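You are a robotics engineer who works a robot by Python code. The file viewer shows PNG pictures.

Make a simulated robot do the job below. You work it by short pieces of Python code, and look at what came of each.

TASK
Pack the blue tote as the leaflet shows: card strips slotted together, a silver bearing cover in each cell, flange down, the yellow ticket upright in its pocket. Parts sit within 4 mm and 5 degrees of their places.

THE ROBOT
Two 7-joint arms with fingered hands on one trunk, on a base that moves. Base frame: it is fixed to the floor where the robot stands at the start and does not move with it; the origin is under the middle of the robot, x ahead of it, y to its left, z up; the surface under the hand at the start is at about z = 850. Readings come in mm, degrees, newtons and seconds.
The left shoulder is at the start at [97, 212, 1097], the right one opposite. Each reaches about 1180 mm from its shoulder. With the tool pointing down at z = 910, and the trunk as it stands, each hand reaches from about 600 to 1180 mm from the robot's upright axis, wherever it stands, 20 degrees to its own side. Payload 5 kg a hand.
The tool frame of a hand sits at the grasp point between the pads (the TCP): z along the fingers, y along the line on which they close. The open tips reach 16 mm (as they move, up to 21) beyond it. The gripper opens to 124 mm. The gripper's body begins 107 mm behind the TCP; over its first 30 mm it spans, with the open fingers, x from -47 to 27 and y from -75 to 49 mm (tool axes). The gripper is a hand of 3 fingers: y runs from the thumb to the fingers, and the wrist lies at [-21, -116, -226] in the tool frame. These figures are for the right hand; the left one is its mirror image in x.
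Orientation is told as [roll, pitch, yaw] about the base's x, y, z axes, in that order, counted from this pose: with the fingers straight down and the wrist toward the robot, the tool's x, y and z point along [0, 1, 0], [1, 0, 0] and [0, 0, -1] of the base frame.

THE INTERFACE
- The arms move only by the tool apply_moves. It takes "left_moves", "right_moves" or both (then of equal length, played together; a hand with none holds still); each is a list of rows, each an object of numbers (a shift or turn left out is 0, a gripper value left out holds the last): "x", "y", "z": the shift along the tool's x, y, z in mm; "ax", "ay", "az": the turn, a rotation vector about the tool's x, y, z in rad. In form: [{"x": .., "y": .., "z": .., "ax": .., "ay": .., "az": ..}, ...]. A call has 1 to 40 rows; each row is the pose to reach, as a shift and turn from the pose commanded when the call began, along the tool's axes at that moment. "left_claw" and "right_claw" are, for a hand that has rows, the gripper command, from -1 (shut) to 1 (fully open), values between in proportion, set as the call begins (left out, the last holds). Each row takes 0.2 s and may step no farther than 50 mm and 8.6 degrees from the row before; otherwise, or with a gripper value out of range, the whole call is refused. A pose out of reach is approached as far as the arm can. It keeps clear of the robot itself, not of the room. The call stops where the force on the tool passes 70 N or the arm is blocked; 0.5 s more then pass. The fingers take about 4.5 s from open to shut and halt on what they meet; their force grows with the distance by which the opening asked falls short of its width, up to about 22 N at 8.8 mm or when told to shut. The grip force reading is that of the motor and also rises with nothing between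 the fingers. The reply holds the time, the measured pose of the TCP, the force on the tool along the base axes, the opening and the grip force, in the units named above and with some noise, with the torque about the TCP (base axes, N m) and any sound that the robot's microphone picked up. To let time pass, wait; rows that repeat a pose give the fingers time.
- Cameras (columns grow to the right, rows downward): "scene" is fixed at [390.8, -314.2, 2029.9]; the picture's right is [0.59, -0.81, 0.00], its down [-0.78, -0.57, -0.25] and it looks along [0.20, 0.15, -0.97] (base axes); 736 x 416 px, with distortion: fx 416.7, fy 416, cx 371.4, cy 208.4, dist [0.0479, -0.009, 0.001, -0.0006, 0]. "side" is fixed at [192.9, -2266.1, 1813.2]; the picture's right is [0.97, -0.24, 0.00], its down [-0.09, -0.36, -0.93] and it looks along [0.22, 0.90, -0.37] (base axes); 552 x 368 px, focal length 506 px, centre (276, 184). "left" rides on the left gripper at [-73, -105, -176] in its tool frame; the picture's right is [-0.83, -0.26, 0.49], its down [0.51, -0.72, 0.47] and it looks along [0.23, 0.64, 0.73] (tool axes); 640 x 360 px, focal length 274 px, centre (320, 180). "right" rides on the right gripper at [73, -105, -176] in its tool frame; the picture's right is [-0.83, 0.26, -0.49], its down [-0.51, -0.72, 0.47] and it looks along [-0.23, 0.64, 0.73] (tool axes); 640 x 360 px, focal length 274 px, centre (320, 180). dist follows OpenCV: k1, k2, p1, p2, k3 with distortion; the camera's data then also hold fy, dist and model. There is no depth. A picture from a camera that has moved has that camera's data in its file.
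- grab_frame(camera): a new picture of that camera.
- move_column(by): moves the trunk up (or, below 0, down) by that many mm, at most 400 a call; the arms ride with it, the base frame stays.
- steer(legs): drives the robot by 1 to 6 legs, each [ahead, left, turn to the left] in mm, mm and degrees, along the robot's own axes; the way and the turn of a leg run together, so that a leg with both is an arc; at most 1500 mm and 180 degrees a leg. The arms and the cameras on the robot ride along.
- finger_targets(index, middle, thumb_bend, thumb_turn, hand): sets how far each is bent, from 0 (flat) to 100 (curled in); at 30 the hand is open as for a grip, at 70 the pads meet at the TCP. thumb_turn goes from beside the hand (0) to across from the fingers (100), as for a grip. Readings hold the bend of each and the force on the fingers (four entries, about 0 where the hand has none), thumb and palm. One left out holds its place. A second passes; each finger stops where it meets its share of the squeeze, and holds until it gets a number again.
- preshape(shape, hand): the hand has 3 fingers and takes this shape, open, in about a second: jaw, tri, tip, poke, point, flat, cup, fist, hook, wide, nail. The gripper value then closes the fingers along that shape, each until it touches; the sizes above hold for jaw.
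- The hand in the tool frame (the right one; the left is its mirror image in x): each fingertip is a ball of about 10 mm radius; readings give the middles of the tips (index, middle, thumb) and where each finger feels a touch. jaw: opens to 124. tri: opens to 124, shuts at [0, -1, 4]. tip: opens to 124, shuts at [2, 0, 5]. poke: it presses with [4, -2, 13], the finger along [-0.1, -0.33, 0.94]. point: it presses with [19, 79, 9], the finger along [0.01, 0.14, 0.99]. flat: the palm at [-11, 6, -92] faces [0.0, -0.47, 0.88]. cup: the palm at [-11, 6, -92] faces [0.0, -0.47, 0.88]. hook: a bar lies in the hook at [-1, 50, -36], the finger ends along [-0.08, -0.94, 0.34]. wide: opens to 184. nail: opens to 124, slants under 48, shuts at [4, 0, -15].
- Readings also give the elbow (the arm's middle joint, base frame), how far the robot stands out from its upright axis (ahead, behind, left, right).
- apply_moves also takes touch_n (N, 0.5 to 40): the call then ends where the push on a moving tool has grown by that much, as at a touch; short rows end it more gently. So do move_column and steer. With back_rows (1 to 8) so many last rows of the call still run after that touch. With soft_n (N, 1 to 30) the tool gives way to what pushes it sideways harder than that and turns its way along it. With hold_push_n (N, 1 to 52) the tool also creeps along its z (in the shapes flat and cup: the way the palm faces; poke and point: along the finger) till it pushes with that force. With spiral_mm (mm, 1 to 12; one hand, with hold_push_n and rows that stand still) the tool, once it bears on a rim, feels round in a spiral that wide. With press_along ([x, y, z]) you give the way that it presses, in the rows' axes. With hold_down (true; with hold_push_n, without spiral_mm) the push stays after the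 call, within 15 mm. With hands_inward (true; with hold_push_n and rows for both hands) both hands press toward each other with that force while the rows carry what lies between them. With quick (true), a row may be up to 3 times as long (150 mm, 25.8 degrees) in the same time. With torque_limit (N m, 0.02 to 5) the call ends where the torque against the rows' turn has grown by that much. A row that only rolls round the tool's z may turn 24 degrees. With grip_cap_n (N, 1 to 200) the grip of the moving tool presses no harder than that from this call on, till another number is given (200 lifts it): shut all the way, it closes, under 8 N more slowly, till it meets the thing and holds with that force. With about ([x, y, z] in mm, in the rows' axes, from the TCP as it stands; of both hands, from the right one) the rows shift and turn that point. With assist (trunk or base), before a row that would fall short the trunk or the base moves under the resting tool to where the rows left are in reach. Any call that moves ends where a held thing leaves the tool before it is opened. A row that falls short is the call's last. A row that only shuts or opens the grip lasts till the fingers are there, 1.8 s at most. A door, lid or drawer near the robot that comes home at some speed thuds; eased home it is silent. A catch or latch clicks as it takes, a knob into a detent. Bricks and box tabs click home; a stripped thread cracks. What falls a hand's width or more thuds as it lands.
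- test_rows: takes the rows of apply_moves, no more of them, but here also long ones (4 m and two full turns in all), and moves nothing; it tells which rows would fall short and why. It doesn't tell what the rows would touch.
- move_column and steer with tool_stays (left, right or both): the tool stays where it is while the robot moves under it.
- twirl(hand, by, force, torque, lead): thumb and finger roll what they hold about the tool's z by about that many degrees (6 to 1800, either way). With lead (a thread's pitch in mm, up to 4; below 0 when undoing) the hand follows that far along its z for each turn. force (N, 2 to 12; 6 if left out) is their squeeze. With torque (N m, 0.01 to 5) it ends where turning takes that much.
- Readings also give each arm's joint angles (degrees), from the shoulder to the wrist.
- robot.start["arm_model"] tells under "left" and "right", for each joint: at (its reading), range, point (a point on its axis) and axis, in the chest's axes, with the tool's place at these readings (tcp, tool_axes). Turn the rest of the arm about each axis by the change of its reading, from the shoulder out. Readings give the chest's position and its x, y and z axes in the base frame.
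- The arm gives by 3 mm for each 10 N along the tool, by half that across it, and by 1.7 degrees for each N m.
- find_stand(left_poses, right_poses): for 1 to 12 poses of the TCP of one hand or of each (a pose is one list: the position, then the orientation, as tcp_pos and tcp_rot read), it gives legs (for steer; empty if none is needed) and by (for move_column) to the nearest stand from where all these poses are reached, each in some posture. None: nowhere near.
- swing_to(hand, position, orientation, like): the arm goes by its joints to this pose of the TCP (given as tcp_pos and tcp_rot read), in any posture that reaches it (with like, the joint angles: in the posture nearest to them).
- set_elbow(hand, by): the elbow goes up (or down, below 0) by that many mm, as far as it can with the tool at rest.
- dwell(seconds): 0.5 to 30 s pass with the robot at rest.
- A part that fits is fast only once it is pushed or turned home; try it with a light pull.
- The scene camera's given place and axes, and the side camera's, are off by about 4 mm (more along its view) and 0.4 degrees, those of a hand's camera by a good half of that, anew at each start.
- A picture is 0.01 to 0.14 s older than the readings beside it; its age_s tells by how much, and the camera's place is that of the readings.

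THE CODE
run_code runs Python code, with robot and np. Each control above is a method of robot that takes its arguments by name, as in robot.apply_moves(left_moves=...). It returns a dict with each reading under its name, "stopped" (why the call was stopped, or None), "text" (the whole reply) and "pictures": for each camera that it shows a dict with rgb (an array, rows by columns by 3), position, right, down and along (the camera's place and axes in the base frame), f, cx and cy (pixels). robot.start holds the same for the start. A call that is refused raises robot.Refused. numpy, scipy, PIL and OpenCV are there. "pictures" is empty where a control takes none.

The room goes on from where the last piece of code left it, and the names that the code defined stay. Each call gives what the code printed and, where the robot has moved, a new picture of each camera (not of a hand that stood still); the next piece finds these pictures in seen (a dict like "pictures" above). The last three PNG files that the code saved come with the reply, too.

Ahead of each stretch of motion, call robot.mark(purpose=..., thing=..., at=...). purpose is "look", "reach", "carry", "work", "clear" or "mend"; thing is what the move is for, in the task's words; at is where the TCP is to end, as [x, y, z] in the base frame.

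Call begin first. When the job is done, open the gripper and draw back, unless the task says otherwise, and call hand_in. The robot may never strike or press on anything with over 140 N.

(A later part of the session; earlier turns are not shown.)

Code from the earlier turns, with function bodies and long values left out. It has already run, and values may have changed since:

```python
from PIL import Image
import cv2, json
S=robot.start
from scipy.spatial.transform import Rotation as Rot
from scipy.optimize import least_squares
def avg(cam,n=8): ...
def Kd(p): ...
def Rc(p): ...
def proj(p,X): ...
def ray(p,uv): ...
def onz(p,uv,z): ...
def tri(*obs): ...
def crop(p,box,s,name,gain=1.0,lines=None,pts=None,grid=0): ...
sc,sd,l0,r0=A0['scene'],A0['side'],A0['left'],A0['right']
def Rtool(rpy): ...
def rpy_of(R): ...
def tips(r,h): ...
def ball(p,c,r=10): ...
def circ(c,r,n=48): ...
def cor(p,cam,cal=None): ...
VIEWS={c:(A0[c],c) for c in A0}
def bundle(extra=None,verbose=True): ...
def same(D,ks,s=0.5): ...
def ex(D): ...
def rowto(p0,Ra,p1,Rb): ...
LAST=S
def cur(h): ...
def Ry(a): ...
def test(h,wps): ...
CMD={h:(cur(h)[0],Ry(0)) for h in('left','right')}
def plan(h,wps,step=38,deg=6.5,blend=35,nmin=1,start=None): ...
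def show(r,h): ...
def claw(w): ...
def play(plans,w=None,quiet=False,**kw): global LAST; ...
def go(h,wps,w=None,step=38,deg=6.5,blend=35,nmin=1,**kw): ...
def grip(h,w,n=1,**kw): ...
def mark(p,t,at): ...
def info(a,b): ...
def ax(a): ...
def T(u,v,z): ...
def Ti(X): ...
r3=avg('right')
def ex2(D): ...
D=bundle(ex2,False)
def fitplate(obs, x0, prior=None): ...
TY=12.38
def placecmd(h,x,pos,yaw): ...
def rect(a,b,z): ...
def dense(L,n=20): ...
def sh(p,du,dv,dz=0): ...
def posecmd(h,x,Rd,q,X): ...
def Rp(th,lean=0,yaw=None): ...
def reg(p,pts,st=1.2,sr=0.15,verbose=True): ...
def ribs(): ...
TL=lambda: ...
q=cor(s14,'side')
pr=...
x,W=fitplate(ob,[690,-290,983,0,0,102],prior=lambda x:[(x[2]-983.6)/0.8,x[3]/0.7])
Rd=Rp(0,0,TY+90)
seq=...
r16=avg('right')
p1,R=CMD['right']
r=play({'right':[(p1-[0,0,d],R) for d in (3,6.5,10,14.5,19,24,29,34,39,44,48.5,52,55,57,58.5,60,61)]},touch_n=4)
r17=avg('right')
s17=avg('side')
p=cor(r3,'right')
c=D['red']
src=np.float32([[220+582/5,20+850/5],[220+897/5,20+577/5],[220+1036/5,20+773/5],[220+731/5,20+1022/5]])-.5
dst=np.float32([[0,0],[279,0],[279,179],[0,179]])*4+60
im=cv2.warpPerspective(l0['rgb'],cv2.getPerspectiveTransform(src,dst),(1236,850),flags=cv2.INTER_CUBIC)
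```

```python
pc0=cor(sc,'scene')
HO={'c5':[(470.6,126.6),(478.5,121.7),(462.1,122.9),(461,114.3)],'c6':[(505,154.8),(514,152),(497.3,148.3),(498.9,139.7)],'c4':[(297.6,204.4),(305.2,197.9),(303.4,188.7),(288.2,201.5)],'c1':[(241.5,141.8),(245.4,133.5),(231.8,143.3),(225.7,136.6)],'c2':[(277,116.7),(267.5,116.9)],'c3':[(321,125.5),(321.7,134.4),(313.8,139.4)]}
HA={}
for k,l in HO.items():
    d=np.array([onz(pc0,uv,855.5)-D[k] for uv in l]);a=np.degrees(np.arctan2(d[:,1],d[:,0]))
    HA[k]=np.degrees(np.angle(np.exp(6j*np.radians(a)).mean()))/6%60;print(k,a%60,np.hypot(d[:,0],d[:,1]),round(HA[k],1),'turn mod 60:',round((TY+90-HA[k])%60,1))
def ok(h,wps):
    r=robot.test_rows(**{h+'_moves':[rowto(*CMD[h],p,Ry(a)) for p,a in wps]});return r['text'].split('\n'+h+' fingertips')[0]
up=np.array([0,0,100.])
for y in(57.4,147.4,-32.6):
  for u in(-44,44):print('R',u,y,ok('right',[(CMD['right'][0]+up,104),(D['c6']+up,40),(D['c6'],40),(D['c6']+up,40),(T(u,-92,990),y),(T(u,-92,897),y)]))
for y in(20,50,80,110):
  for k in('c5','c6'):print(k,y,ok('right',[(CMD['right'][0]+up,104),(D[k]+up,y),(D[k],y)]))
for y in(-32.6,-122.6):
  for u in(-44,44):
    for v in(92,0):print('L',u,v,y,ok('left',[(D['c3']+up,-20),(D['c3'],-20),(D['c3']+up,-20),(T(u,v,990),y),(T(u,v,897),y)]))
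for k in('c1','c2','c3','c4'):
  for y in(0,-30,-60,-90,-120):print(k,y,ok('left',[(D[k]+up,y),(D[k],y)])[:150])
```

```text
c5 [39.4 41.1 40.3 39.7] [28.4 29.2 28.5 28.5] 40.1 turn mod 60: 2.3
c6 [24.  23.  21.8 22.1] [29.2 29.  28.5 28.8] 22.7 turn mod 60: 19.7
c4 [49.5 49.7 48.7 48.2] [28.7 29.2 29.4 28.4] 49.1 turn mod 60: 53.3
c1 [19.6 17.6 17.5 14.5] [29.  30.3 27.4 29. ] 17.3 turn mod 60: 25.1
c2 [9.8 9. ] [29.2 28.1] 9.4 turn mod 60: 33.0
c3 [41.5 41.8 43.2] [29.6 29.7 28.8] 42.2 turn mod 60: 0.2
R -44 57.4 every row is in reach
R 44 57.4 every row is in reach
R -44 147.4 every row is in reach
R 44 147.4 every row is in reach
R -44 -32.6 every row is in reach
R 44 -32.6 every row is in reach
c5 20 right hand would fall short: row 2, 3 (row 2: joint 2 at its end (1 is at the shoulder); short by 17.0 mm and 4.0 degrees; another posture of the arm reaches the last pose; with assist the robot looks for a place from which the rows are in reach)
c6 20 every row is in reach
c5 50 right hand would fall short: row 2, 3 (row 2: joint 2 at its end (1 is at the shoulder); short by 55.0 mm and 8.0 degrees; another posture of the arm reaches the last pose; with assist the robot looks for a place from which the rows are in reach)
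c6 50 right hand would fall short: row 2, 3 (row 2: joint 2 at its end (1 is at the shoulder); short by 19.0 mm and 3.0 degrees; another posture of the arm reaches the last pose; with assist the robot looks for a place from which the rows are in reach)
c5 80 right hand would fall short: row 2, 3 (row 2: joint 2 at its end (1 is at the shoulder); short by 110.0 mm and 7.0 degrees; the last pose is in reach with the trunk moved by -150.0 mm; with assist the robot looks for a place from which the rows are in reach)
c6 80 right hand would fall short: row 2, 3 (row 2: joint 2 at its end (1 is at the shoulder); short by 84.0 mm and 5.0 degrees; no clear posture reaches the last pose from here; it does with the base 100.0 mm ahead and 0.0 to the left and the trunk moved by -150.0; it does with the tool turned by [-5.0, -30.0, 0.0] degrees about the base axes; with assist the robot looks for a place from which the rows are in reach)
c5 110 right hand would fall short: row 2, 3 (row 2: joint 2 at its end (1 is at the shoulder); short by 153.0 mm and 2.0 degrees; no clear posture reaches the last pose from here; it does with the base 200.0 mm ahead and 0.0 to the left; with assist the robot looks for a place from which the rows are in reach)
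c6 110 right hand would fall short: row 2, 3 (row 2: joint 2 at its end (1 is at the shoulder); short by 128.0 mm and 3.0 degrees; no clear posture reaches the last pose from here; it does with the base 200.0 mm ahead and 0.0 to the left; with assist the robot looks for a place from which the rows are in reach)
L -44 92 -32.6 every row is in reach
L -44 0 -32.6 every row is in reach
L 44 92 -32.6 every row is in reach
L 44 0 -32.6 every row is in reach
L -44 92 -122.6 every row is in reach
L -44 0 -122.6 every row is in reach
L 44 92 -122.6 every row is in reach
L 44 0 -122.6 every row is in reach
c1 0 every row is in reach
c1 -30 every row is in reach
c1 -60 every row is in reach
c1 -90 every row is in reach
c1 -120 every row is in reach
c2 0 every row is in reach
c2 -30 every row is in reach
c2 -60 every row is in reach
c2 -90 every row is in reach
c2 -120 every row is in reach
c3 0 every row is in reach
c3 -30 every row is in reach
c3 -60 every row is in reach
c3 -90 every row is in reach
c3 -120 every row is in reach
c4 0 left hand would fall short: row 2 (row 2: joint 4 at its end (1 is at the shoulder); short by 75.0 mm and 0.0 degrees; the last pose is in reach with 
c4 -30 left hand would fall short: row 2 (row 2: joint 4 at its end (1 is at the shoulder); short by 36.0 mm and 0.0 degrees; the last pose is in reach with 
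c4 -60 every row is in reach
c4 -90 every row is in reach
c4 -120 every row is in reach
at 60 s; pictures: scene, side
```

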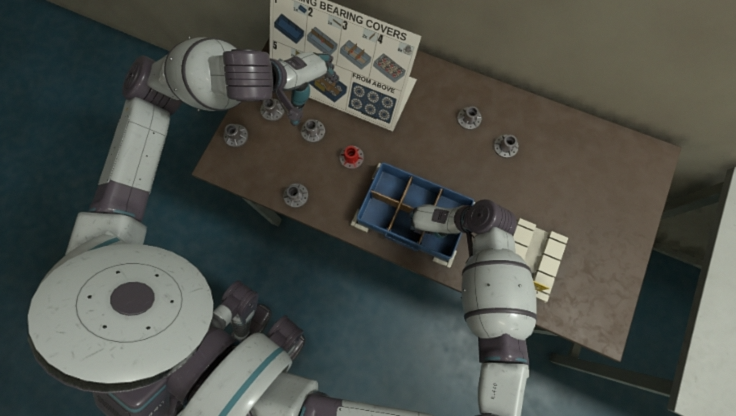

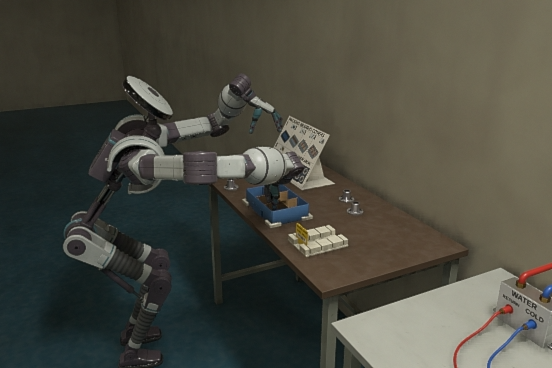

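```python
c=CMD['right'][0]
t=ok('right',[(c+[0,0,75],100),(D['c5']+[0,0,85],-4.9),(D['c5'],-4.9),(D['c5']+up,-4.9),(T(-44,-92,990),57.4),(T(-44,-92,897),57.4)]);print(t)
assert 'every' in t
mark('clear','second short card strip',c+[0,0,70])
r=grip('right',16,quiet=True)
r=go('right',[(c+[0,0,70],[0,0,104])],step=25,quiet=True)
mark('reach','silver bearing cover',D['c5'])
r=robot.preshape(shape='tip',hand='right');LAST=r;show(r,'right')
r=go('right',[(D['c5']+[0,0,85],-4.9,(70,35)),(D['c5']+[0,0,35],-4.9)],w=54,step=36,deg=7)
r18=avg('right');s18=avg('side');c18=avg('scene');p=cor(r18,'right');H18=LAST
def cov(c,z0=850.3): return [circ([c[0],c[1],z0+45],19.3),circ([c[0],c[1],z0+45],13),circ([c[0],c[1],z0+5.2],36.5)]
crop(p,(230,130,450,340),6,'a.png',1.3,grid=10,lines=cov(D['c5'])+[ball(p,c) for c in tips(LAST,'right')])
q=cor(s18,'side');crop(q,(310,135,390,220),13,'c.png',1.7,grid=10,lines=[ball(q,c) for c in tips(LAST,'right')])
```

```text
right hand would fall short: row 2, 3, 4 (row 2: joint 2 at its end (1 is at the shoulder); short by 18.0 mm and 5.0 degrees; another posture of the arm reaches the last pose; with assist the robot looks for a place from which the rows are in reach)
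Traceback (most recent call last):
  File "code35", line 4, in <module>
    assert 'every' in t
           ^^^^^^^^^^^^
AssertionError
at 60 s; pictures: scene, side
```

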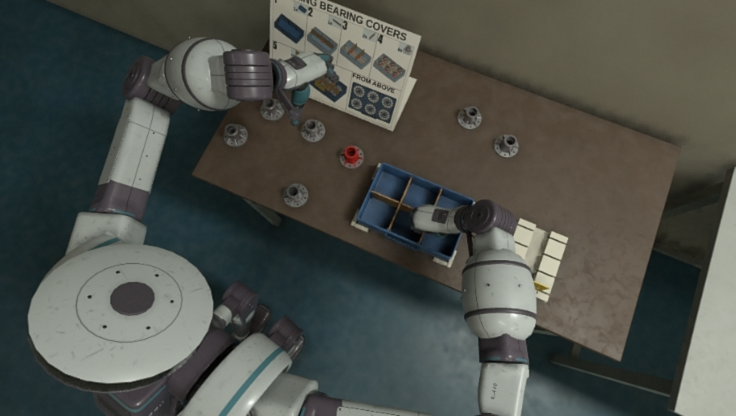

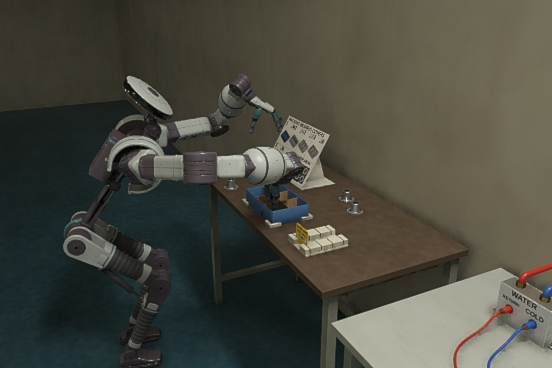

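```python
AM=S['arm_model']
def fk(h,q,turn=0,shift=(0,0)):
    m=AM[h];R=np.eye(3);t=np.zeros(3);pts=[]
    for i in range(7):
        a=np.array(m['axis'][i]);p=np.array(m['point'][i]);pts.append(R@p+t)
        Ri=Rot.from_rotvec(a/np.linalg.norm(a)*np.radians(q[i]-m['at'][i])).as_matrix()
        t=R@(p-Ri@p)+t;R=R@Ri
    B=Rot.from_euler('z',turn,degrees=True).as_matrix()
    C=B@np.array(LAST['chest axes']).T;c=B@np.array(LAST['chest position'])+[shift[0],shift[1],0]
    return C@(R@np.array(m['tcp'])+t)+c,C@R@np.array(m['tool_axes']).T,np.array(pts)@C.T+c
def ik(h,p,o,q0,turn=0,shift=(0,0)):
    lo,hi=np.array(AM[h]['range']).T;Rd=Ry(o);q0=np.clip(q0,lo+2.1,hi-2.1)
    def f(q):
        a,b,_=fk(h,q,turn,shift);return np.r_[a-p,Rot.from_matrix(b@Rd.T).as_rotvec()*400,(q-q0)*0.005]
    s=least_squares(f,q0,bounds=(lo+2,hi-2));return s.x,round(float(np.linalg.norm(s.fun[:6])),1)
q0=np.array(LAST['right_joint angles']);print(fk('right',q0)[0],LAST['right_tcp_pos'])
for turn,shift in((0,(0,0)),(5,(0,0)),(7,(0,0)),(5,(0,40)),(0,(0,100)),(9,(-10,20))):
    print(turn,shift)
    for nm,p,o in(('c5',D['c5'],-4.9),('c5up',D['c5']+up,-4.9),('c6',D['c6'],7.7),('c6',D['c6'],37.7),('NR',T(-44,-92,897),57.4),('FR',T(44,-92,897),147.4),('pocket',T(-93,0,930),14),('tk',np.array([699,-600,922]),14)):
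        print('   ',nm,*ik('right',p,o,q0 if o>50 else np.array([-12,118,37,78,117,-44,-10]),turn,shift))
```

```text
[ 652.5 -300.5  901.4] [652.6, -301.6, 900.8]
0 (0, 0)
    c5 [-53.  145.   90.   69.2  65.3 -61.7  45.4] 21.9
    c5up [-46.1 145.   90.   68.7  70.3 -66.3  42.6] 28.3
    c6 [-33.  145.   46.9  60.4 114.8 -37.5  10.3] 0.0
    c6 [-42.7 145.   62.9  45.6 134.1 -52.  -40.1] 0.0
    NR [ -9.9 106.8  41.  112.2 118.4 -47.6 -33.5] 0.0
    FR [ -32.6  136.9   55.1   74.7  141.4  -97.4 -125.1] 0.0
    pocket [ -3.6 106.2  43.4 136.9  71.7 -57.7  53.2] 0.0
    tk [ -2.4  93.8  41.2  97.1  96.5 -55.8  -5.3] 0.0
5 (0, 0)
    c5 [-35.2 145.   56.3  68.3  85.4 -48.1  49.4] 0.0
    c5up [-30.8 145.   60.9  66.   89.  -55.7  43.6] 0.0
    c6 [-27.1 140.1  37.2  64.7 118.7 -34.1  10.2] 0.0
    c6 [-38.8 137.5  57.1  51.1 136.  -49.6 -39.5] 0.0
    NR [-13.8  95.6  50.  114.1 110.8 -55.6 -29.6] 0.0
    FR [ -29.7  129.5   52.6   78.2  140.2  -97.1 -123.9] 0.0
    pocket [ -1.3  95.5  44.3 138.9  71.2 -65.5  49.3] 0.0
    tk [ -6.8  84.   52.7  98.4  90.6 -63.9  -5.9] 0.0
7 (0, 0)
    c5 [-29.8 145.   45.7  70.   91.  -43.3  50.5] 0.0
    c5up [-24.6 145.   49.   67.8  96.1 -50.5  44.1] 0.0
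    c6 [-25.5 137.3  35.6  66.2 117.6 -33.9  11.1] 0.0
    c6 [-37.5 134.4  55.8  53.  135.5 -49.1 -39. ] 0.0
    NR [-15.3  91.7  53.3 114.8 108.8 -58.3 -28.8] 0.0
    FR [ -28.4  126.6   51.6   79.5  139.5  -97.1 -123.4] 0.0
    pocket [ -1.7  91.1  46.4 139.7  71.  -68.9  47.6] 0.0
    tk [ -8.8  80.8  57.   98.8  89.1 -66.3  -6.4] 0.0
5 (0, 40)
    c5 [-30.9 145.   46.7  67.8  93.2 -42.6  45.7] 0.0
    c5up [-25.9 145.   50.3  65.5  97.6 -50.1  39.7] 0.0
    c6 [-28.4 137.6  38.9  61.9 120.7 -35.6   4.6] 0.0
    c6 [-40.  136.6  58.1  46.8 137.8 -52.4 -44.1] 0.0
    NR [-14.9  92.8  52.3 111.1 112.2 -59.2 -34.5] 0.0
    FR [ -29.3  127.7   51.6   76.   139.   -99.4 -127.1] 0.0
    pocket [ 41.4 111.7  -7.6 137.1  76.  -44.8  48.6] 0.0
    tk [ -6.8  83.9  53.2  93.3  93.1 -64.5 -11.6] 0.0
0 (0, 100)
    c5 [-40.2 145.   64.   61.6  87.3 -48.6  37. ] 0.0
    c5up [-37.5 145.   72.2  59.1  87.1 -58.   32.2] 0.0
    c6 [-34.6 141.9  45.6  52.  126.4 -39.4  -6.1] 0.0
    c6 [-48.1 145.   71.9  30.  133.3 -61.9 -51.7] 0.0
    NR [-12.9  99.4  46.5 104.2 120.5 -57.6 -44.6] 0.0
    FR [ -32.2  132.9   52.6   68.3  138.6 -103.  -133.6] 0.0
    pocket [ -2.   91.4  45.5 131.8  77.  -63.1  32.9] 0.0
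    tk [ -2.9  94.2  40.7  83.8 105.4 -57.3 -20.9] 0.0
9 (-10, 20)
    c5 [-25.9 145.   36.   69.   99.1 -38.2  46.9] 0.0
    c5up [-20.4 145.   38.7  66.7 104.3 -45.7  40.2] 0.0
    c6 [-25.9 134.1  36.2  63.8 118.7 -35.2   7.2] 0.0
    c6 [-38.1 132.4  56.   49.5 136.9 -51.1 -42.2] 0.0
    NR [-16.9  88.   56.5 112.5 108.8 -61.6 -31.5] 0.0
    FR [ -27.5  123.7   50.3   77.5  138.5  -99.  -125.3] 0.0
    pocket [ -3.7  85.   50.6 138.2  71.7 -72.   41.8] 0.0
    tk [-10.   79.   59.9  95.3  89.5 -67.8  -9.8] 0.0
at 60 s; pictures: none, as the robot has not moved
```

```python
def okt(h,wps,turn,shift):
    B=Rot.from_euler('z',-turn,degrees=True).as_matrix()
    w=[(B@(np.array(p)-[shift[0],shift[1],0]),B@Ry(a)) for p,a in wps]
    if h=='right':w=[(CMD['right'][0]+[0,0,70],104)]+w
    return ok(h,w)[:170]
for turn,shift in((5,(0,20)),(6,(0,30)),(7,(0,40))):
    print(turn,shift)
    print(' c5',okt('right',[(D['c5']+[0,0,85],-4.9),(D['c5'],-4.9),(D['c5']+up,-4.9),(T(-44,-92,990),57.4),(T(-44,-92,897),57.4),(T(-44,-92,990),57.4),(D['c6']+up,7.7),(D['c6'],7.7),(D['c6']+up,7.7),(T(44,-92,990),147.4),(T(44,-92,897),147.4)],turn,shift))
    print(' tk',okt('right',[((699,-600,1000),14),((699,-600,922),14),((699,-600,1000),14),(T(-93,0,1010),14),(T(-93,0,930),14)],turn,shift))
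    for k,y0,u,v,y in(('c3',-62.8,44,0,-122.6),('c4',-115.9,44,92,-122.6),('c1',-57.7,-44,0,-32.6),('c2',-65.6,-44,92,-32.6)):
        print(' ',k,okt('left',[(D[k]+up,y0),(D[k],y0),(D[k]+up,y0),(T(u,v,990),y),(T(u,v,897),y)],turn,shift))
```

```text
5 (0, 20)
 c5 every row is in reach
 tk every row is in reach
  c3 left hand would fall short: row 4 (row 4: the arm would meet the other arm; short by 22.0 mm and 4.0 degrees; another posture of the arm reaches the last pose; with assis
  c4 every row is in reach
  c1 every row is in reach
  c2 every row is in reach
6 (0, 30)
 c5 every row is in reach
 tk every row is in reach
  c3 left hand would fall short: row 4, 5 (row 4: the arm would meet the other arm; short by 46.0 mm and 7.0 degrees; another posture of the arm reaches the last pose; with as
  c4 every row is in reach
  c1 left hand would fall short: row 4 (row 4: the arm would meet the other arm; short by 3.0 mm and 0.0 degrees; another posture of the arm reaches the last pose; with assist
  c2 every row is in reach
7 (0, 40)
 c5 every row is in reach
 tk every row is in reach
  c3 left hand would fall short: row 4, 5 (row 4: the arm would meet the other arm; short by 67.0 mm and 10.0 degrees; another posture of the arm reaches the last pose; with a
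  c4 every row is in reach
  c1 every row is in reach
  c2 every row is in reach
at 60 s; pictures: scene, side
```

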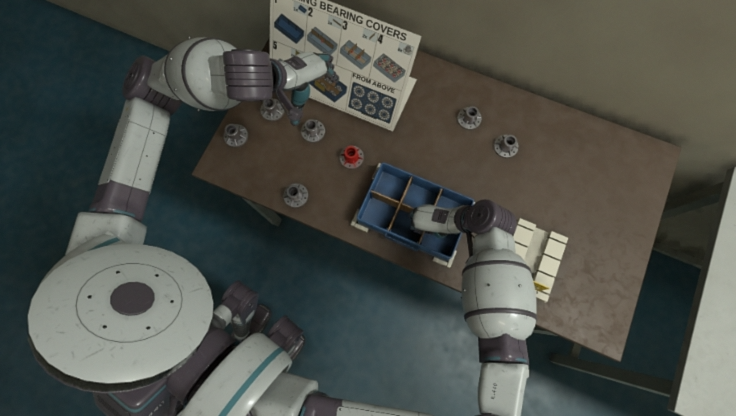

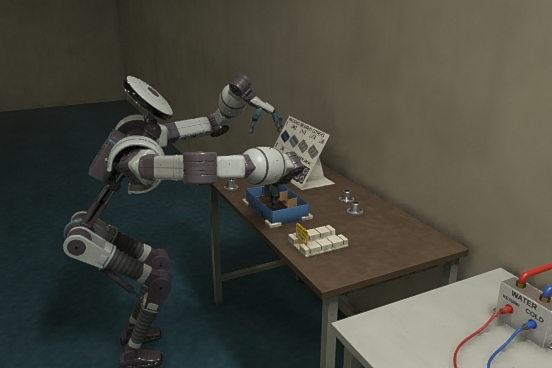

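```python
c=CMD['right'][0]
mark('clear','second short card strip',c+[0,0,80])
r=grip('right',16,quiet=True)
r=go('right',[(c+[0,0,80],[0,0,104])],step=28,quiet=True)
mark('reach','silver bearing cover',D['c5'])
r=robot.preshape(shape='tip',hand='right');LAST=r;show(r,'right')
r=robot.steer(legs=[[0,20,6]]);LAST=r;print(r['text'])
for h in CMD: CMD[h]=cur(h)
t=ok('right',[(D['c5']+[0,0,85],-4.9),(D['c5'],-4.9),(D['c5']+up,-4.9),(T(-44,-92,990),57.4),(T(-44,-92,897),57.4)]);print(t)
assert 'every' in t and r['stopped'] is None
r=go('right',[(D['c5']+[0,0,85],-4.9,(70,35)),(D['c5']+[0,0,35],-4.9)],w=54,step=36,deg=7)
r18=avg('right');s18=avg('side');c18=avg('scene');p=cor(r18,'right');H18=LAST
def cov(c,z0=850.3): return [circ([c[0],c[1],z0+45],19.3),circ([c[0],c[1],z0+45],13),circ([c[0],c[1],z0+5.2],36.5)]
crop(p,(230,130,450,340),6,'a.png',1.3,grid=10,lines=cov(D['c5'])+[ball(p,c) for c in tips(LAST,'right')])
q=cor(s18,'side');crop(q,(310,135,390,220),13,'c.png',1.7,grid=10,lines=[ball(q,c) for c in tips(LAST,'right')])
```

```text
right t 63.6 stop None pos [654.1, -301.4, 980.7] rot [-0.3, -0.1, 104.1] F [0.6, 0.3, 0.4] T [-0.01, 0.01, 0.04] w 110.9 gf 0.2 ff [0.0, 0.1, 0.1, 0.1, 0.0, 0.0] tips [[0.9, 71.1, 3.4], [-13.7, -5.0, -51.4], [-0.2, -71.0, 2.2]] J [-15.2, 119.3, 51.3, 100.2, 143.7, -74.0, -79.4] elb [313.1, -613.7, 1244.9] cmd [ 652.6 -301.6  980.8]
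time: 65.4
left_tcp_pos: [693.8, 185.3, 1128.8]
left_tcp_rot: [0.1, 0.0, 6.1]
left_wrist_force: [-0.7, -0.6, -0.1]
left_ft_torque: [0.02, 0.0, -0.02]
left_grip_width: 123.4
left_gripper_force: 0.0
left_shape: jaw
left_bend: [30.0, 30.0, 30.0, 97.0]
left_finger forces: [0.1, 0.1, 0.0, 0.0, 0.0, 0.0]
left_fingertips: [[-9.1, 71.3, 4.8], [15.8, 72.2, 5.3], [-0.5, -72.1, 1.5]]
left_joint angles: [119.7, 33.0, -47.7, 113.2, 61.0, -115.1, 60.2]
left_elbow: [461.3, 522.4, 1080.3]
right_tcp_pos: [681.2, -211.7, 979.5]
right_tcp_rot: [-0.2, -0.1, 110.2]
right_wrist_force: [-0.3, -0.2, 0.5]
right_ft_torque: [0.01, -0.01, 0.01]
right_grip_width: 112.2
right_gripper_force: 0.1
right_shape: tip
right_bend: [30.0, 93.0, 33.0, 97.0]
right_finger forces: [0.0, 0.0, 0.1, 0.0, 0.0, 0.1]
right_fingertips: [[0.9, 71.1, 3.4], [-12.0, -3.5, -55.8], [0.3, -73.7, 1.6]]
right_joint angles: [-15.2, 119.3, 51.3, 100.2, 143.7, -74.0, -79.3]
right_elbow: [375.1, -557.1, 1241.8]
trunk travel left (down, up): [-286.0, 277.0]
robot x, y, heading: [-2.4, 23.0, 6.2]
stands out: [804.0, 296.0, 542.0, 708.0]
chest position: [79.4, 27.6, 1109.3]
chest axes: [[0.8083, 0.0873, -0.5823], [-0.1069, 0.9943, 0.0006], [0.579, 0.0618, 0.813]]
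every row is in reach
right t 70.5 stop None pos [1034.2, -210.0, 932.8] rot [-0.1, 0.0, -4.8] F [0.0, 0.7, 0.6] T [-0.02, 0.03, 0.0] w 54.5 gf 0.0 ff [0.1, 0.1, 0.0, 0.0, 0.1, 0.0] tips [[0.1, 35.7, 4.5], [-13.0, -5.4, -57.4], [0.2, -38.1, 3.2]] J [-29.4, 144.0, 50.1, 68.4, 92.1, -47.1, 45.9] elb [518.6, -395.9, 1249.4] cmd [1032.3 -212.8  930.3]
    right joints allow a turn about the tool's z of [40.0, -60.0]
at 70 s; pictures: scene, right, left, side, a.png, c.png
```

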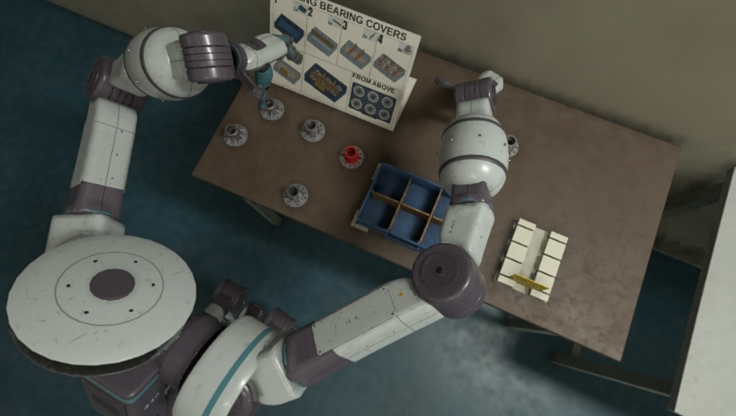

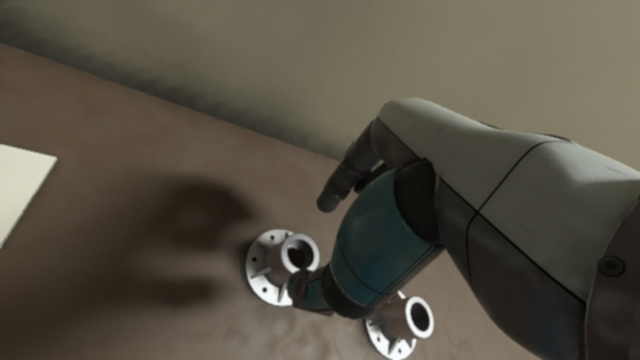

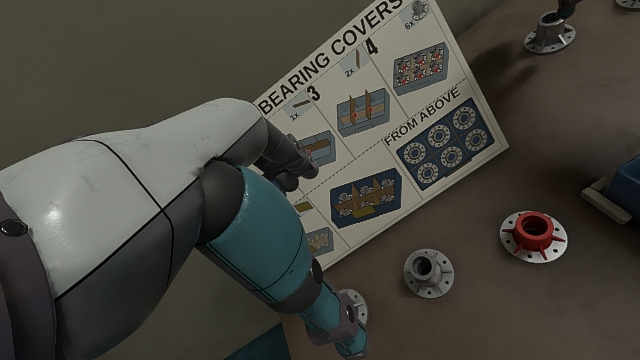

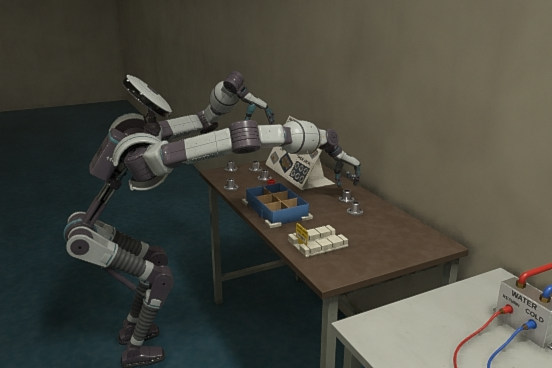

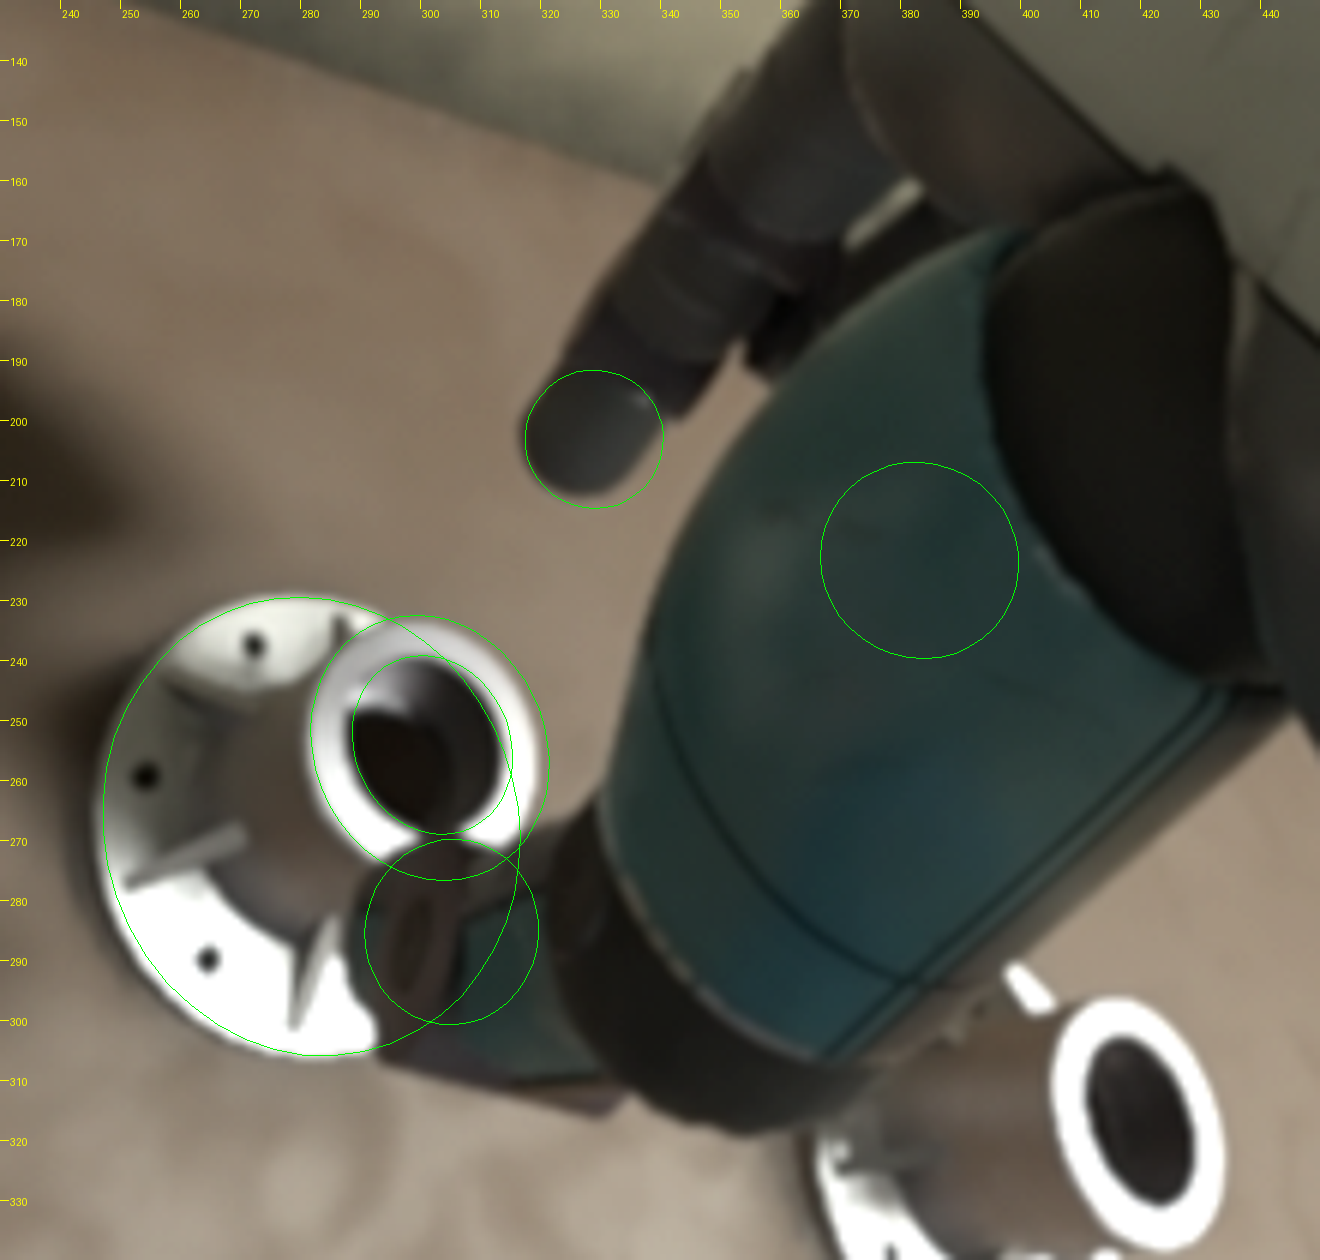

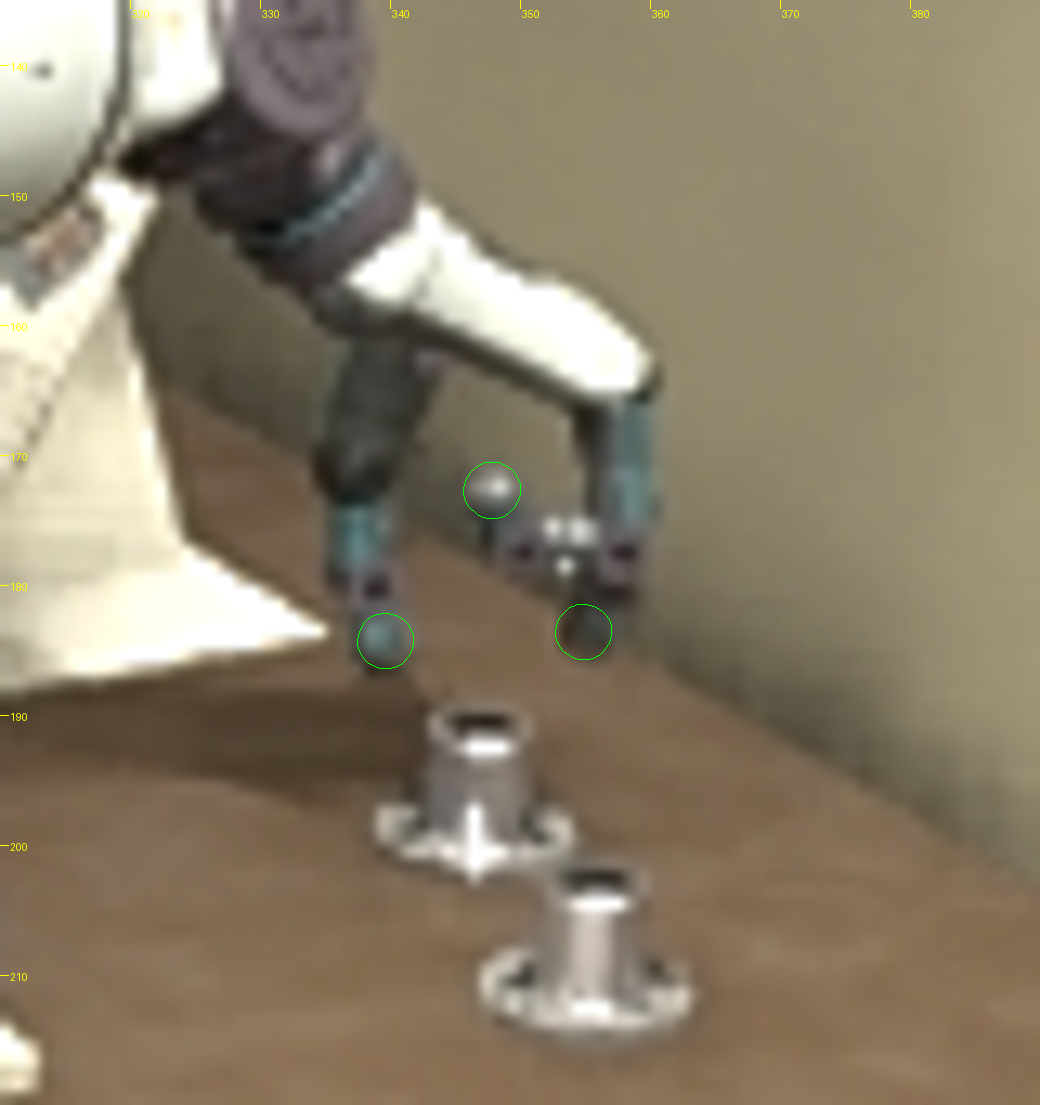

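```python
def ontool(p,uv,xt,H,h='right'):
    R=Rtool(H[h+'_tcp_rot']);o=R.T@(p['position']-H[h+'_tcp_pos']);d=R.T@ray(p,uv);return o+d*(xt-o[0])/d[0]
q=cor(s18,'side')
for nm,uv,xt in(('midPIP',(358,177.3),-25),('midDIP',(350.2,177.3),-24),('idxDIP',(357.5,180.6),-9),('thIP',(338.8,180),-12),('thOuter',(335.2,180),12),('thOuter',(335.2,180),0),('thMP',(334.2,170.5),0),('idxtip',(354.9,183.3),0),('thtip',(339.3,184.4),0),('midtip',(347.8,172.8),-13)):
    print(nm,ontool(q,uv,xt,H18))
g=lambda p,gm=0.6:dict(p,rgb=(255*(p['rgb']/255.)**gm).astype(np.uint8))
s18=avg('side',30)
crop(g(s18),(328,155,368,195),24,'a.png',1.5,grid=5)
l18=avg('left');VIEWS['l18']=(l18,'left')
crop(g(l18),(515,0,600,60),12,'b.png',1.3,grid=10)
p=cor(l18,'left');crop(p,(320,195,590,335),5,'c.png',1.7,grid=10,lines=cov(D['c3'])+cov(D['red'])+cov(D['c2']))
p=cor(r18,'right')
print(onz(p,(300.6,253.7),895.3),[onz(p,uv,855.5) for uv in((272.3,237.7),(254.3,259.3),(264.7,289.8))],onz(p,(420.1,316.7),895.3))
```

```text
midPIP [-25.   40.5 -36.4]
midDIP [-24.    3.4 -38.4]
idxDIP [ -9.   44.4 -13.6]
thIP [-12.  -46.8 -23.7]
thOuter [ 12.  -57.  -15.1]
thOuter [  0.  -60.5 -20. ]
thMP [  0.  -67.1 -67.4]
idxtip [ 0.  35.5  2.9]
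thtip [  0.  -39.8   3.4]
midtip [-13.   -5.7 -57. ]
[1031.8 -211.2  895.3] [array([1054.1, -193. ,  855.5]), array([1027.2, -183. ,  855.5]), array([1004.9, -201.3,  855.5])] [1019.1 -350.2  895.3]
at 70 s; pictures: a.png, b.png, c.png
```

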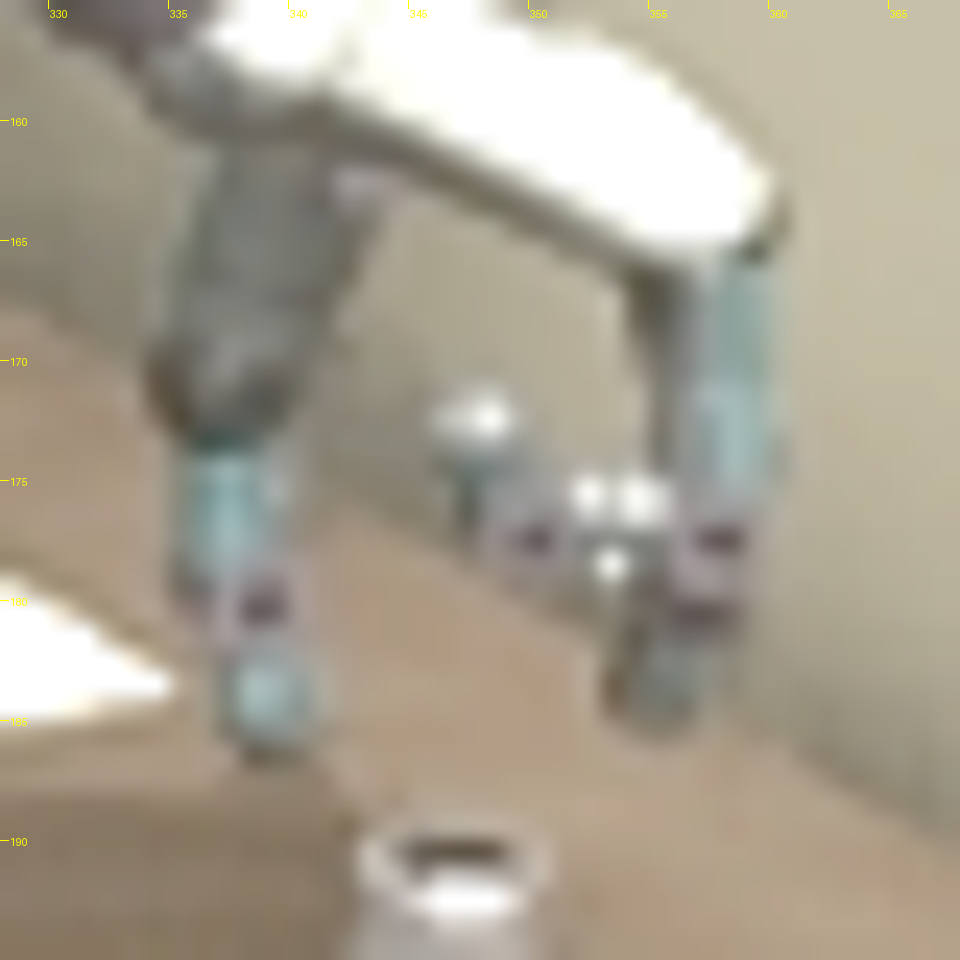

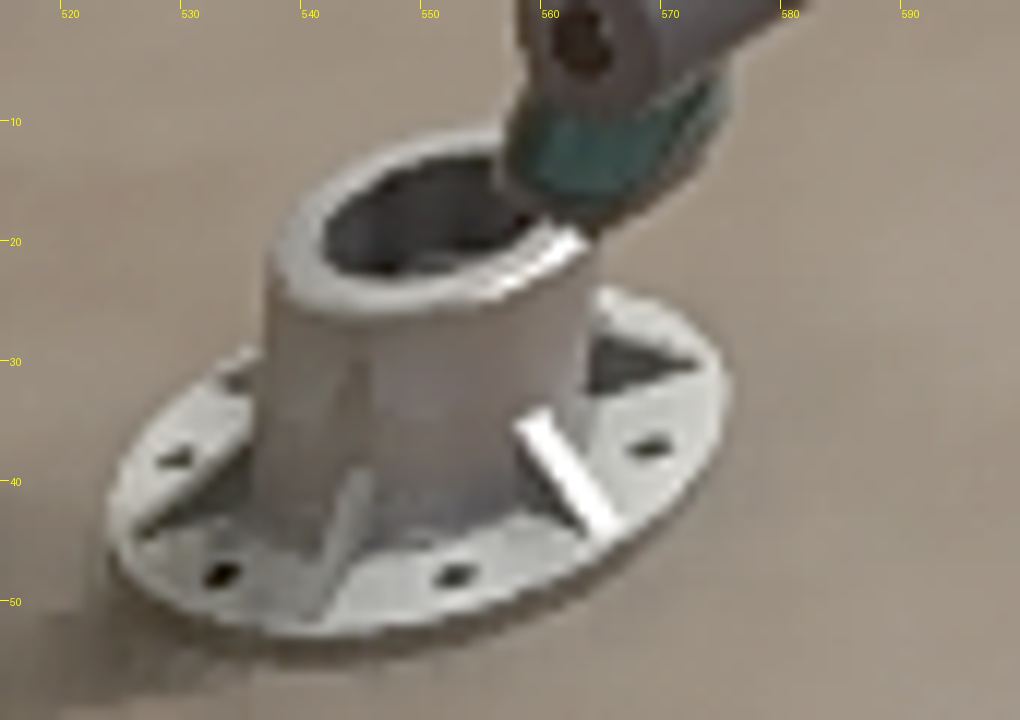

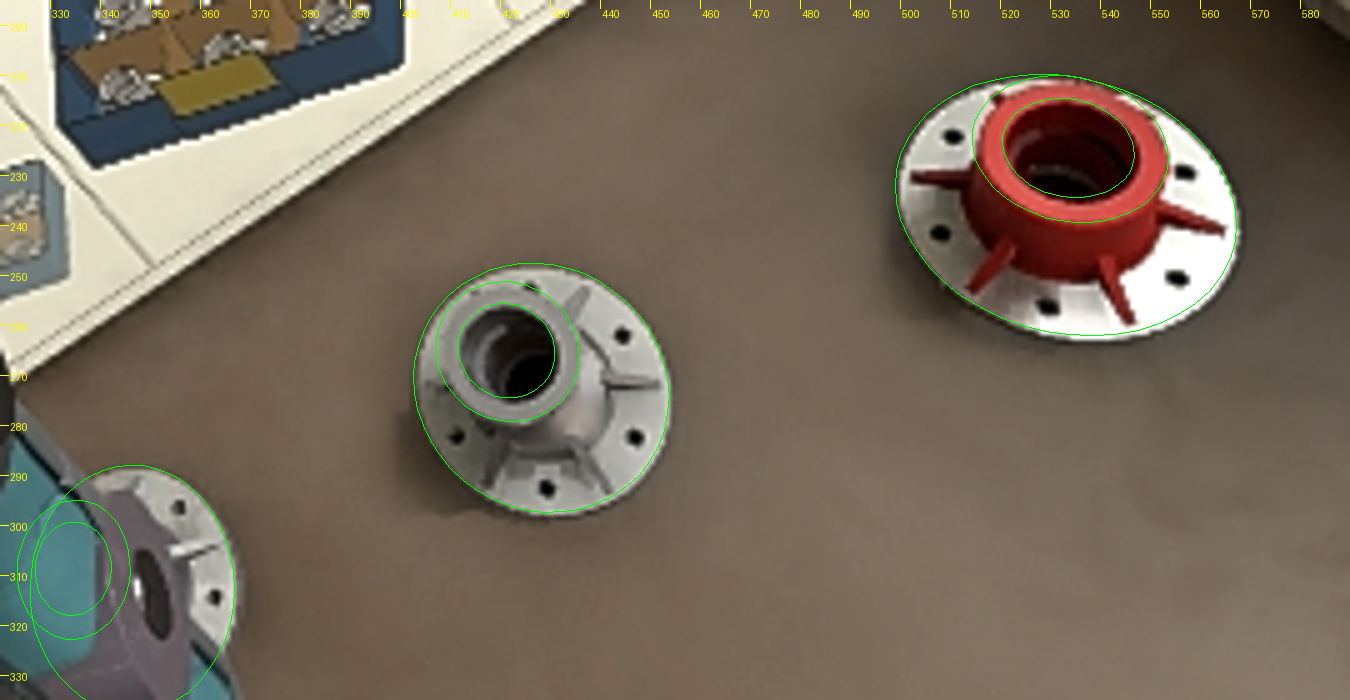

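```python
def sync(h): CMD[h]=(cur(h)[0],CMD[h][1])
sync('right')
r=go('right',[((1032.4,-211.6,894),-4.9)],step=13,w=50)
assert np.linalg.norm(r['right_wrist_force'])<2.5
r=grip('right',25,n=2,grip_cap_n=14)
r19=avg('right');G5=LAST
print(r['right_grip_width'])
assert 32<r['right_grip_width']<44 and r['right_finger forces'][0]>6
c=CMD['right'][0]
mark('carry','silver bearing cover',T(-44.3,-92,897))
r=go('right',[((c[0],c[1],995),-4.9,(60,60)),(T(-44.3,-92,995),57.4,(50,22)),(T(-44.3,-92,970),57.4)],step=32,deg=6)
r20=avg('right');s20=avg('side');c20=avg('scene');H20=LAST
p=cor(r19,'right');crop(p,(240,170,380,300),7,'a.png',1.3,grid=10,lines=cov([1031.9,-211.3]))
p=cor(r20,'right');crop(p,(180,130,460,360),5,'b.png',1.5,grid=10,lines=TL())
crop(g(s20),(245,150,315,220),13,'c.png',1.3,grid=10)
```

```text
right t 72.0 stop None pos [1031.4, -212.6, 892.4] rot [0.0, 0.0, -4.8] F [-0.3, -0.2, 0.4] T [-0.05, -0.03, -0.01] w 51.1 gf 0.1 ff [0.1, 0.0, 0.0, 0.1, 0.0, 0.1] tips [[1.2, 35.3, 6.2], [-13.0, -5.4, -57.4], [0.0, -35.5, 3.3]] J [-32.9, 142.6, 52.3, 69.6, 87.4, -46.0, 48.6] elb [522.9, -402.0, 1221.0] cmd [1032.4 -211.6  894. ]
    right joints allow a turn about the tool's z of [40.0, -70.0]
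right t 73.9 stop None pos [1031.5, -212.9, 892.8] rot [0.0, 0.0, -4.8] F [0.5, -0.2, 0.0] T [-0.01, 0.01, 0.01] w 22.6 gf 0.0 ff [0.1, 0.1, 0.0, 0.0, 0.0, 0.1] tips [[3.0, 21.5, 4.8], [-13.0, -5.4, -57.4], [0.2, -23.1, 4.6]] J [-32.9, 142.6, 52.3, 69.6, 87.4, -46.0, 48.5] elb [522.9, -402.0, 1221.0] cmd [1032.4 -211.6  894. ]
    left_mean force [0.17, -0.06, 0.15]
    right_mean force [0.0, 0.1, -0.21]
    right joints allow a turn about the tool's z of [40.0, -70.0]
22.6
Traceback (most recent call last):
  File "code40", line 9, in <module>
    assert 32<r['right_grip_width']<44 and r['right_finger forces'][0]>6
           ^^^^^^^^^^^^^^^^^^^^^^^^^^^^^^^^^^^^^^^^^^^^^^^^^^^^^^^^^^^^^
AssertionError
at 74 s; pictures: scene, right, side
```

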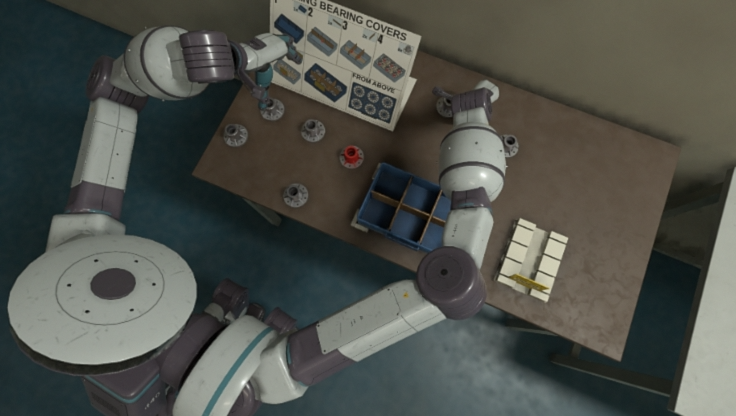

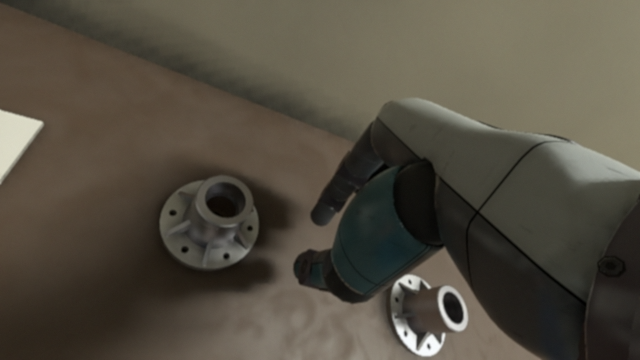

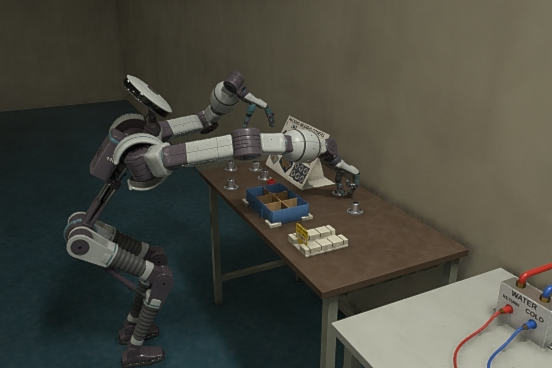

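```python
p=cor(r19,'right')
def blob(p,uv,r=4.5):
    a=p['rgb'].astype(float).mean(2);uv=np.array(uv,float)
    yy,xx=np.mgrid[:a.shape[0],:a.shape[1]]+.5
    for i in range(5):
        d=np.hypot(xx-uv[0],yy-uv[1]);m=d<r;bg=np.median(a[(d>r-1)&(d<r+1)])
        w=np.clip((bg+a[m].min())/2+.2*(bg-a[m].min())-a[m],0,None);uv=np.array([(xx[m]*w).sum(),(yy[m]*w).sum()])/w.sum()
    return uv
def holefit(p,uvs,c0,z=855.5,r=4.5):
    X=np.array([onz(p,blob(p,uv,r),z)[:2] for uv in uvs]);a=np.degrees(np.arctan2(*(X-c0[:2]).T[::-1]));a0=np.degrees(np.angle(np.exp(6j*np.radians(a)).mean()))/6
    k=np.round((a-a0)/60)
    s=least_squares(lambda x:(x[:2]+28.7*np.c_[np.cos(np.radians(x[2]+60*k)),np.sin(np.radians(x[2]+60*k))]-X).ravel(),[c0[0],c0[1],a0])
    print('holes',s.x[:2],round(s.x[2]%60,1),'res',s.fun);return s.x[:2],s.x[2]%60
c5=onz(p,(224.5,200),895.3);print(c5)
c5xy,a5=holefit(p,[(172.5,213),(184.5,249),(226,256),(249.5,228)],c5)
crop(p,(145,160,345,300),6,'a.png',1.5,grid=10,lines=cov(c5xy))
def caps(op=2.5):
    L=[]
    for pts,r,s in((((12,26,4.5),(13.5,36.5,-12.5),(16,47,-36)),10,1),(((-12,26,4.5),(-12,42.5,-5.8),(-11,62,-36)),10,1),(((4,-30,3.5),(4,-40,-22.5),(4,-46,-55)),12,-1)):
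        for q in dense(np.array(pts,float),8):L.append([q[0],q[1]+s*op,q[2],r])
    return np.array(L)
CP=caps()
def obst():
    B=[(-2,2,-137,137,913),(-87,87,43.5,47.5,913),(-87,87,-47.5,-43.5,913),(86.5,89.5,-140,140,918.6),(-89.5,-86.5,-140,140,918.6),(-90,90,136.5,139.5,918.6),(-90,90,-139.5,-136.5,918.6)]
    for s in(1,-1):
        for t in(1,-1):B.append((*sorted((s*78.5,s*86.5)),*sorted((t*39,t*52)),913))
        B.append((-6.5,6.5,*sorted((s*128.5,s*136.5)),913))
    return np.array(B)
OB=obst()
def drop(u,v,rpy,h='right',depth=4.5):
    R=Rtool(rpy);C=CP.copy()
    if h=='left':C[:,0]*=-1
    X=C[:,:3]@R.T;zt=X[[0,16,32],2].max();X+=[u,v,898-depth-zt]
    du=np.maximum(0,np.maximum(OB[:,0]-X[:,:1],X[:,:1]-OB[:,1]));dv=np.maximum(0,np.maximum(OB[:,2]-X[:,1:2],X[:,1:2]-OB[:,3]))
    d2=C[:,3:]**2-du**2-dv**2
    return max(0,np.where(d2>0,OB[:,4]+np.sqrt(np.abs(d2))-X[:,2:],0).max())
for u,v in((-44.3,-92),(44.3,-92),(-44.3,0),(44.3,0)):
    print(u,v)
    for pt in(0,-5,-10):
        print('  pitch',pt,[(y,round(drop(u,v,[0,pt,y]))) for y in(-45,-40,-35,-30,-25,30,35,40,45,50,55,90,130,135,140,145)])
```

```text
[1023.9 -136.7  895.3]
holes [1024.7 -137.5] 42.1 res [-0.1 -0.2  0.1 -0.1  0.3  0.2 -0.3  0. ]
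-44.3 -92
  pitch 0 [(-45, 25), (-40, 23), (-35, 20), (-30, 20), (-25, 21), (30, 27), (35, 24), (40, 23), (45, 22), (50, 20), (55, 18), (90, 27), (130, 21), (135, 21), (140, 24), (145, 25)]
  pitch -5 [(-45, 23), (-40, 21), (-35, 18), (-30, 21), (-25, 25), (30, 31), (35, 28), (40, 23), (45, 20), (50, 18), (55, 15), (90, 31), (130, 19), (135, 19), (140, 22), (145, 23)]
  pitch -10 [(-45, 21), (-40, 19), (-35, 24), (-30, 28), (-25, 31), (30, 36), (35, 33), (40, 30), (45, 25), (50, 19), (55, 19), (90, 36), (130, 24), (135, 20), (140, 20), (145, 22)]
44.3 -92
  pitch 0 [(-45, 25), (-40, 24), (-35, 25), (-30, 26), (-25, 27), (30, 30), (35, 30), (40, 29), (45, 27), (50, 26), (55, 23), (90, 27), (130, 21), (135, 20), (140, 18), (145, 19)]
  pitch -5 [(-45, 23), (-40, 22), (-35, 23), (-30, 25), (-25, 25), (30, 28), (35, 28), (40, 27), (45, 25), (50, 24), (55, 21), (90, 31), (130, 19), (135, 17), (140, 16), (145, 18)]
  pitch -10 [(-45, 21), (-40, 20), (-35, 22), (-30, 24), (-25, 26), (30, 30), (35, 27), (40, 26), (45, 24), (50, 22), (55, 19), (90, 36), (130, 24), (135, 20), (140, 18), (145, 24)]
-44.3 0
  pitch 0 [(-45, 21), (-40, 19), (-35, 19), (-30, 20), (-25, 21), (30, 27), (35, 24), (40, 23), (45, 22), (50, 20), (55, 18), (90, 24), (130, 22), (135, 21), (140, 24), (145, 25)]
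  pitch -5 [(-45, 18), (-40, 16), (-35, 18), (-30, 21), (-25, 25), (30, 31), (35, 28), (40, 23), (45, 20), (50, 18), (55, 15), (90, 27), (130, 20), (135, 19), (140, 22), (145, 23)]
  pitch -10 [(-45, 19), (-40, 18), (-35, 24), (-30, 28), (-25, 31), (30, 36), (35, 33), (40, 30), (45, 25), (50, 19), (55, 19), (90, 32), (130, 21), (135, 17), (140, 20), (145, 22)]
44.3 0
  pitch 0 [(-45, 21), (-40, 24), (-35, 25), (-30, 26), (-25, 27), (30, 30), (35, 30), (40, 29), (45, 27), (50, 26), (55, 23), (90, 24), (130, 22), (135, 21), (140, 19), (145, 19)]
  pitch -5 [(-45, 19), (-40, 22), (-35, 23), (-30, 25), (-25, 25), (30, 28), (35, 28), (40, 27), (45, 25), (50, 24), (55, 21), (90, 27), (130, 20), (135, 18), (140, 16), (145, 18)]
  pitch -10 [(-45, 17), (-40, 20), (-35, 22), (-30, 24), (-25, 26), (30, 30), (35, 27), (40, 26), (45, 24), (50, 22), (55, 19), (90, 32), (130, 21), (135, 19), (140, 18), (145, 24)]
at 74 s; pictures: a.png
```

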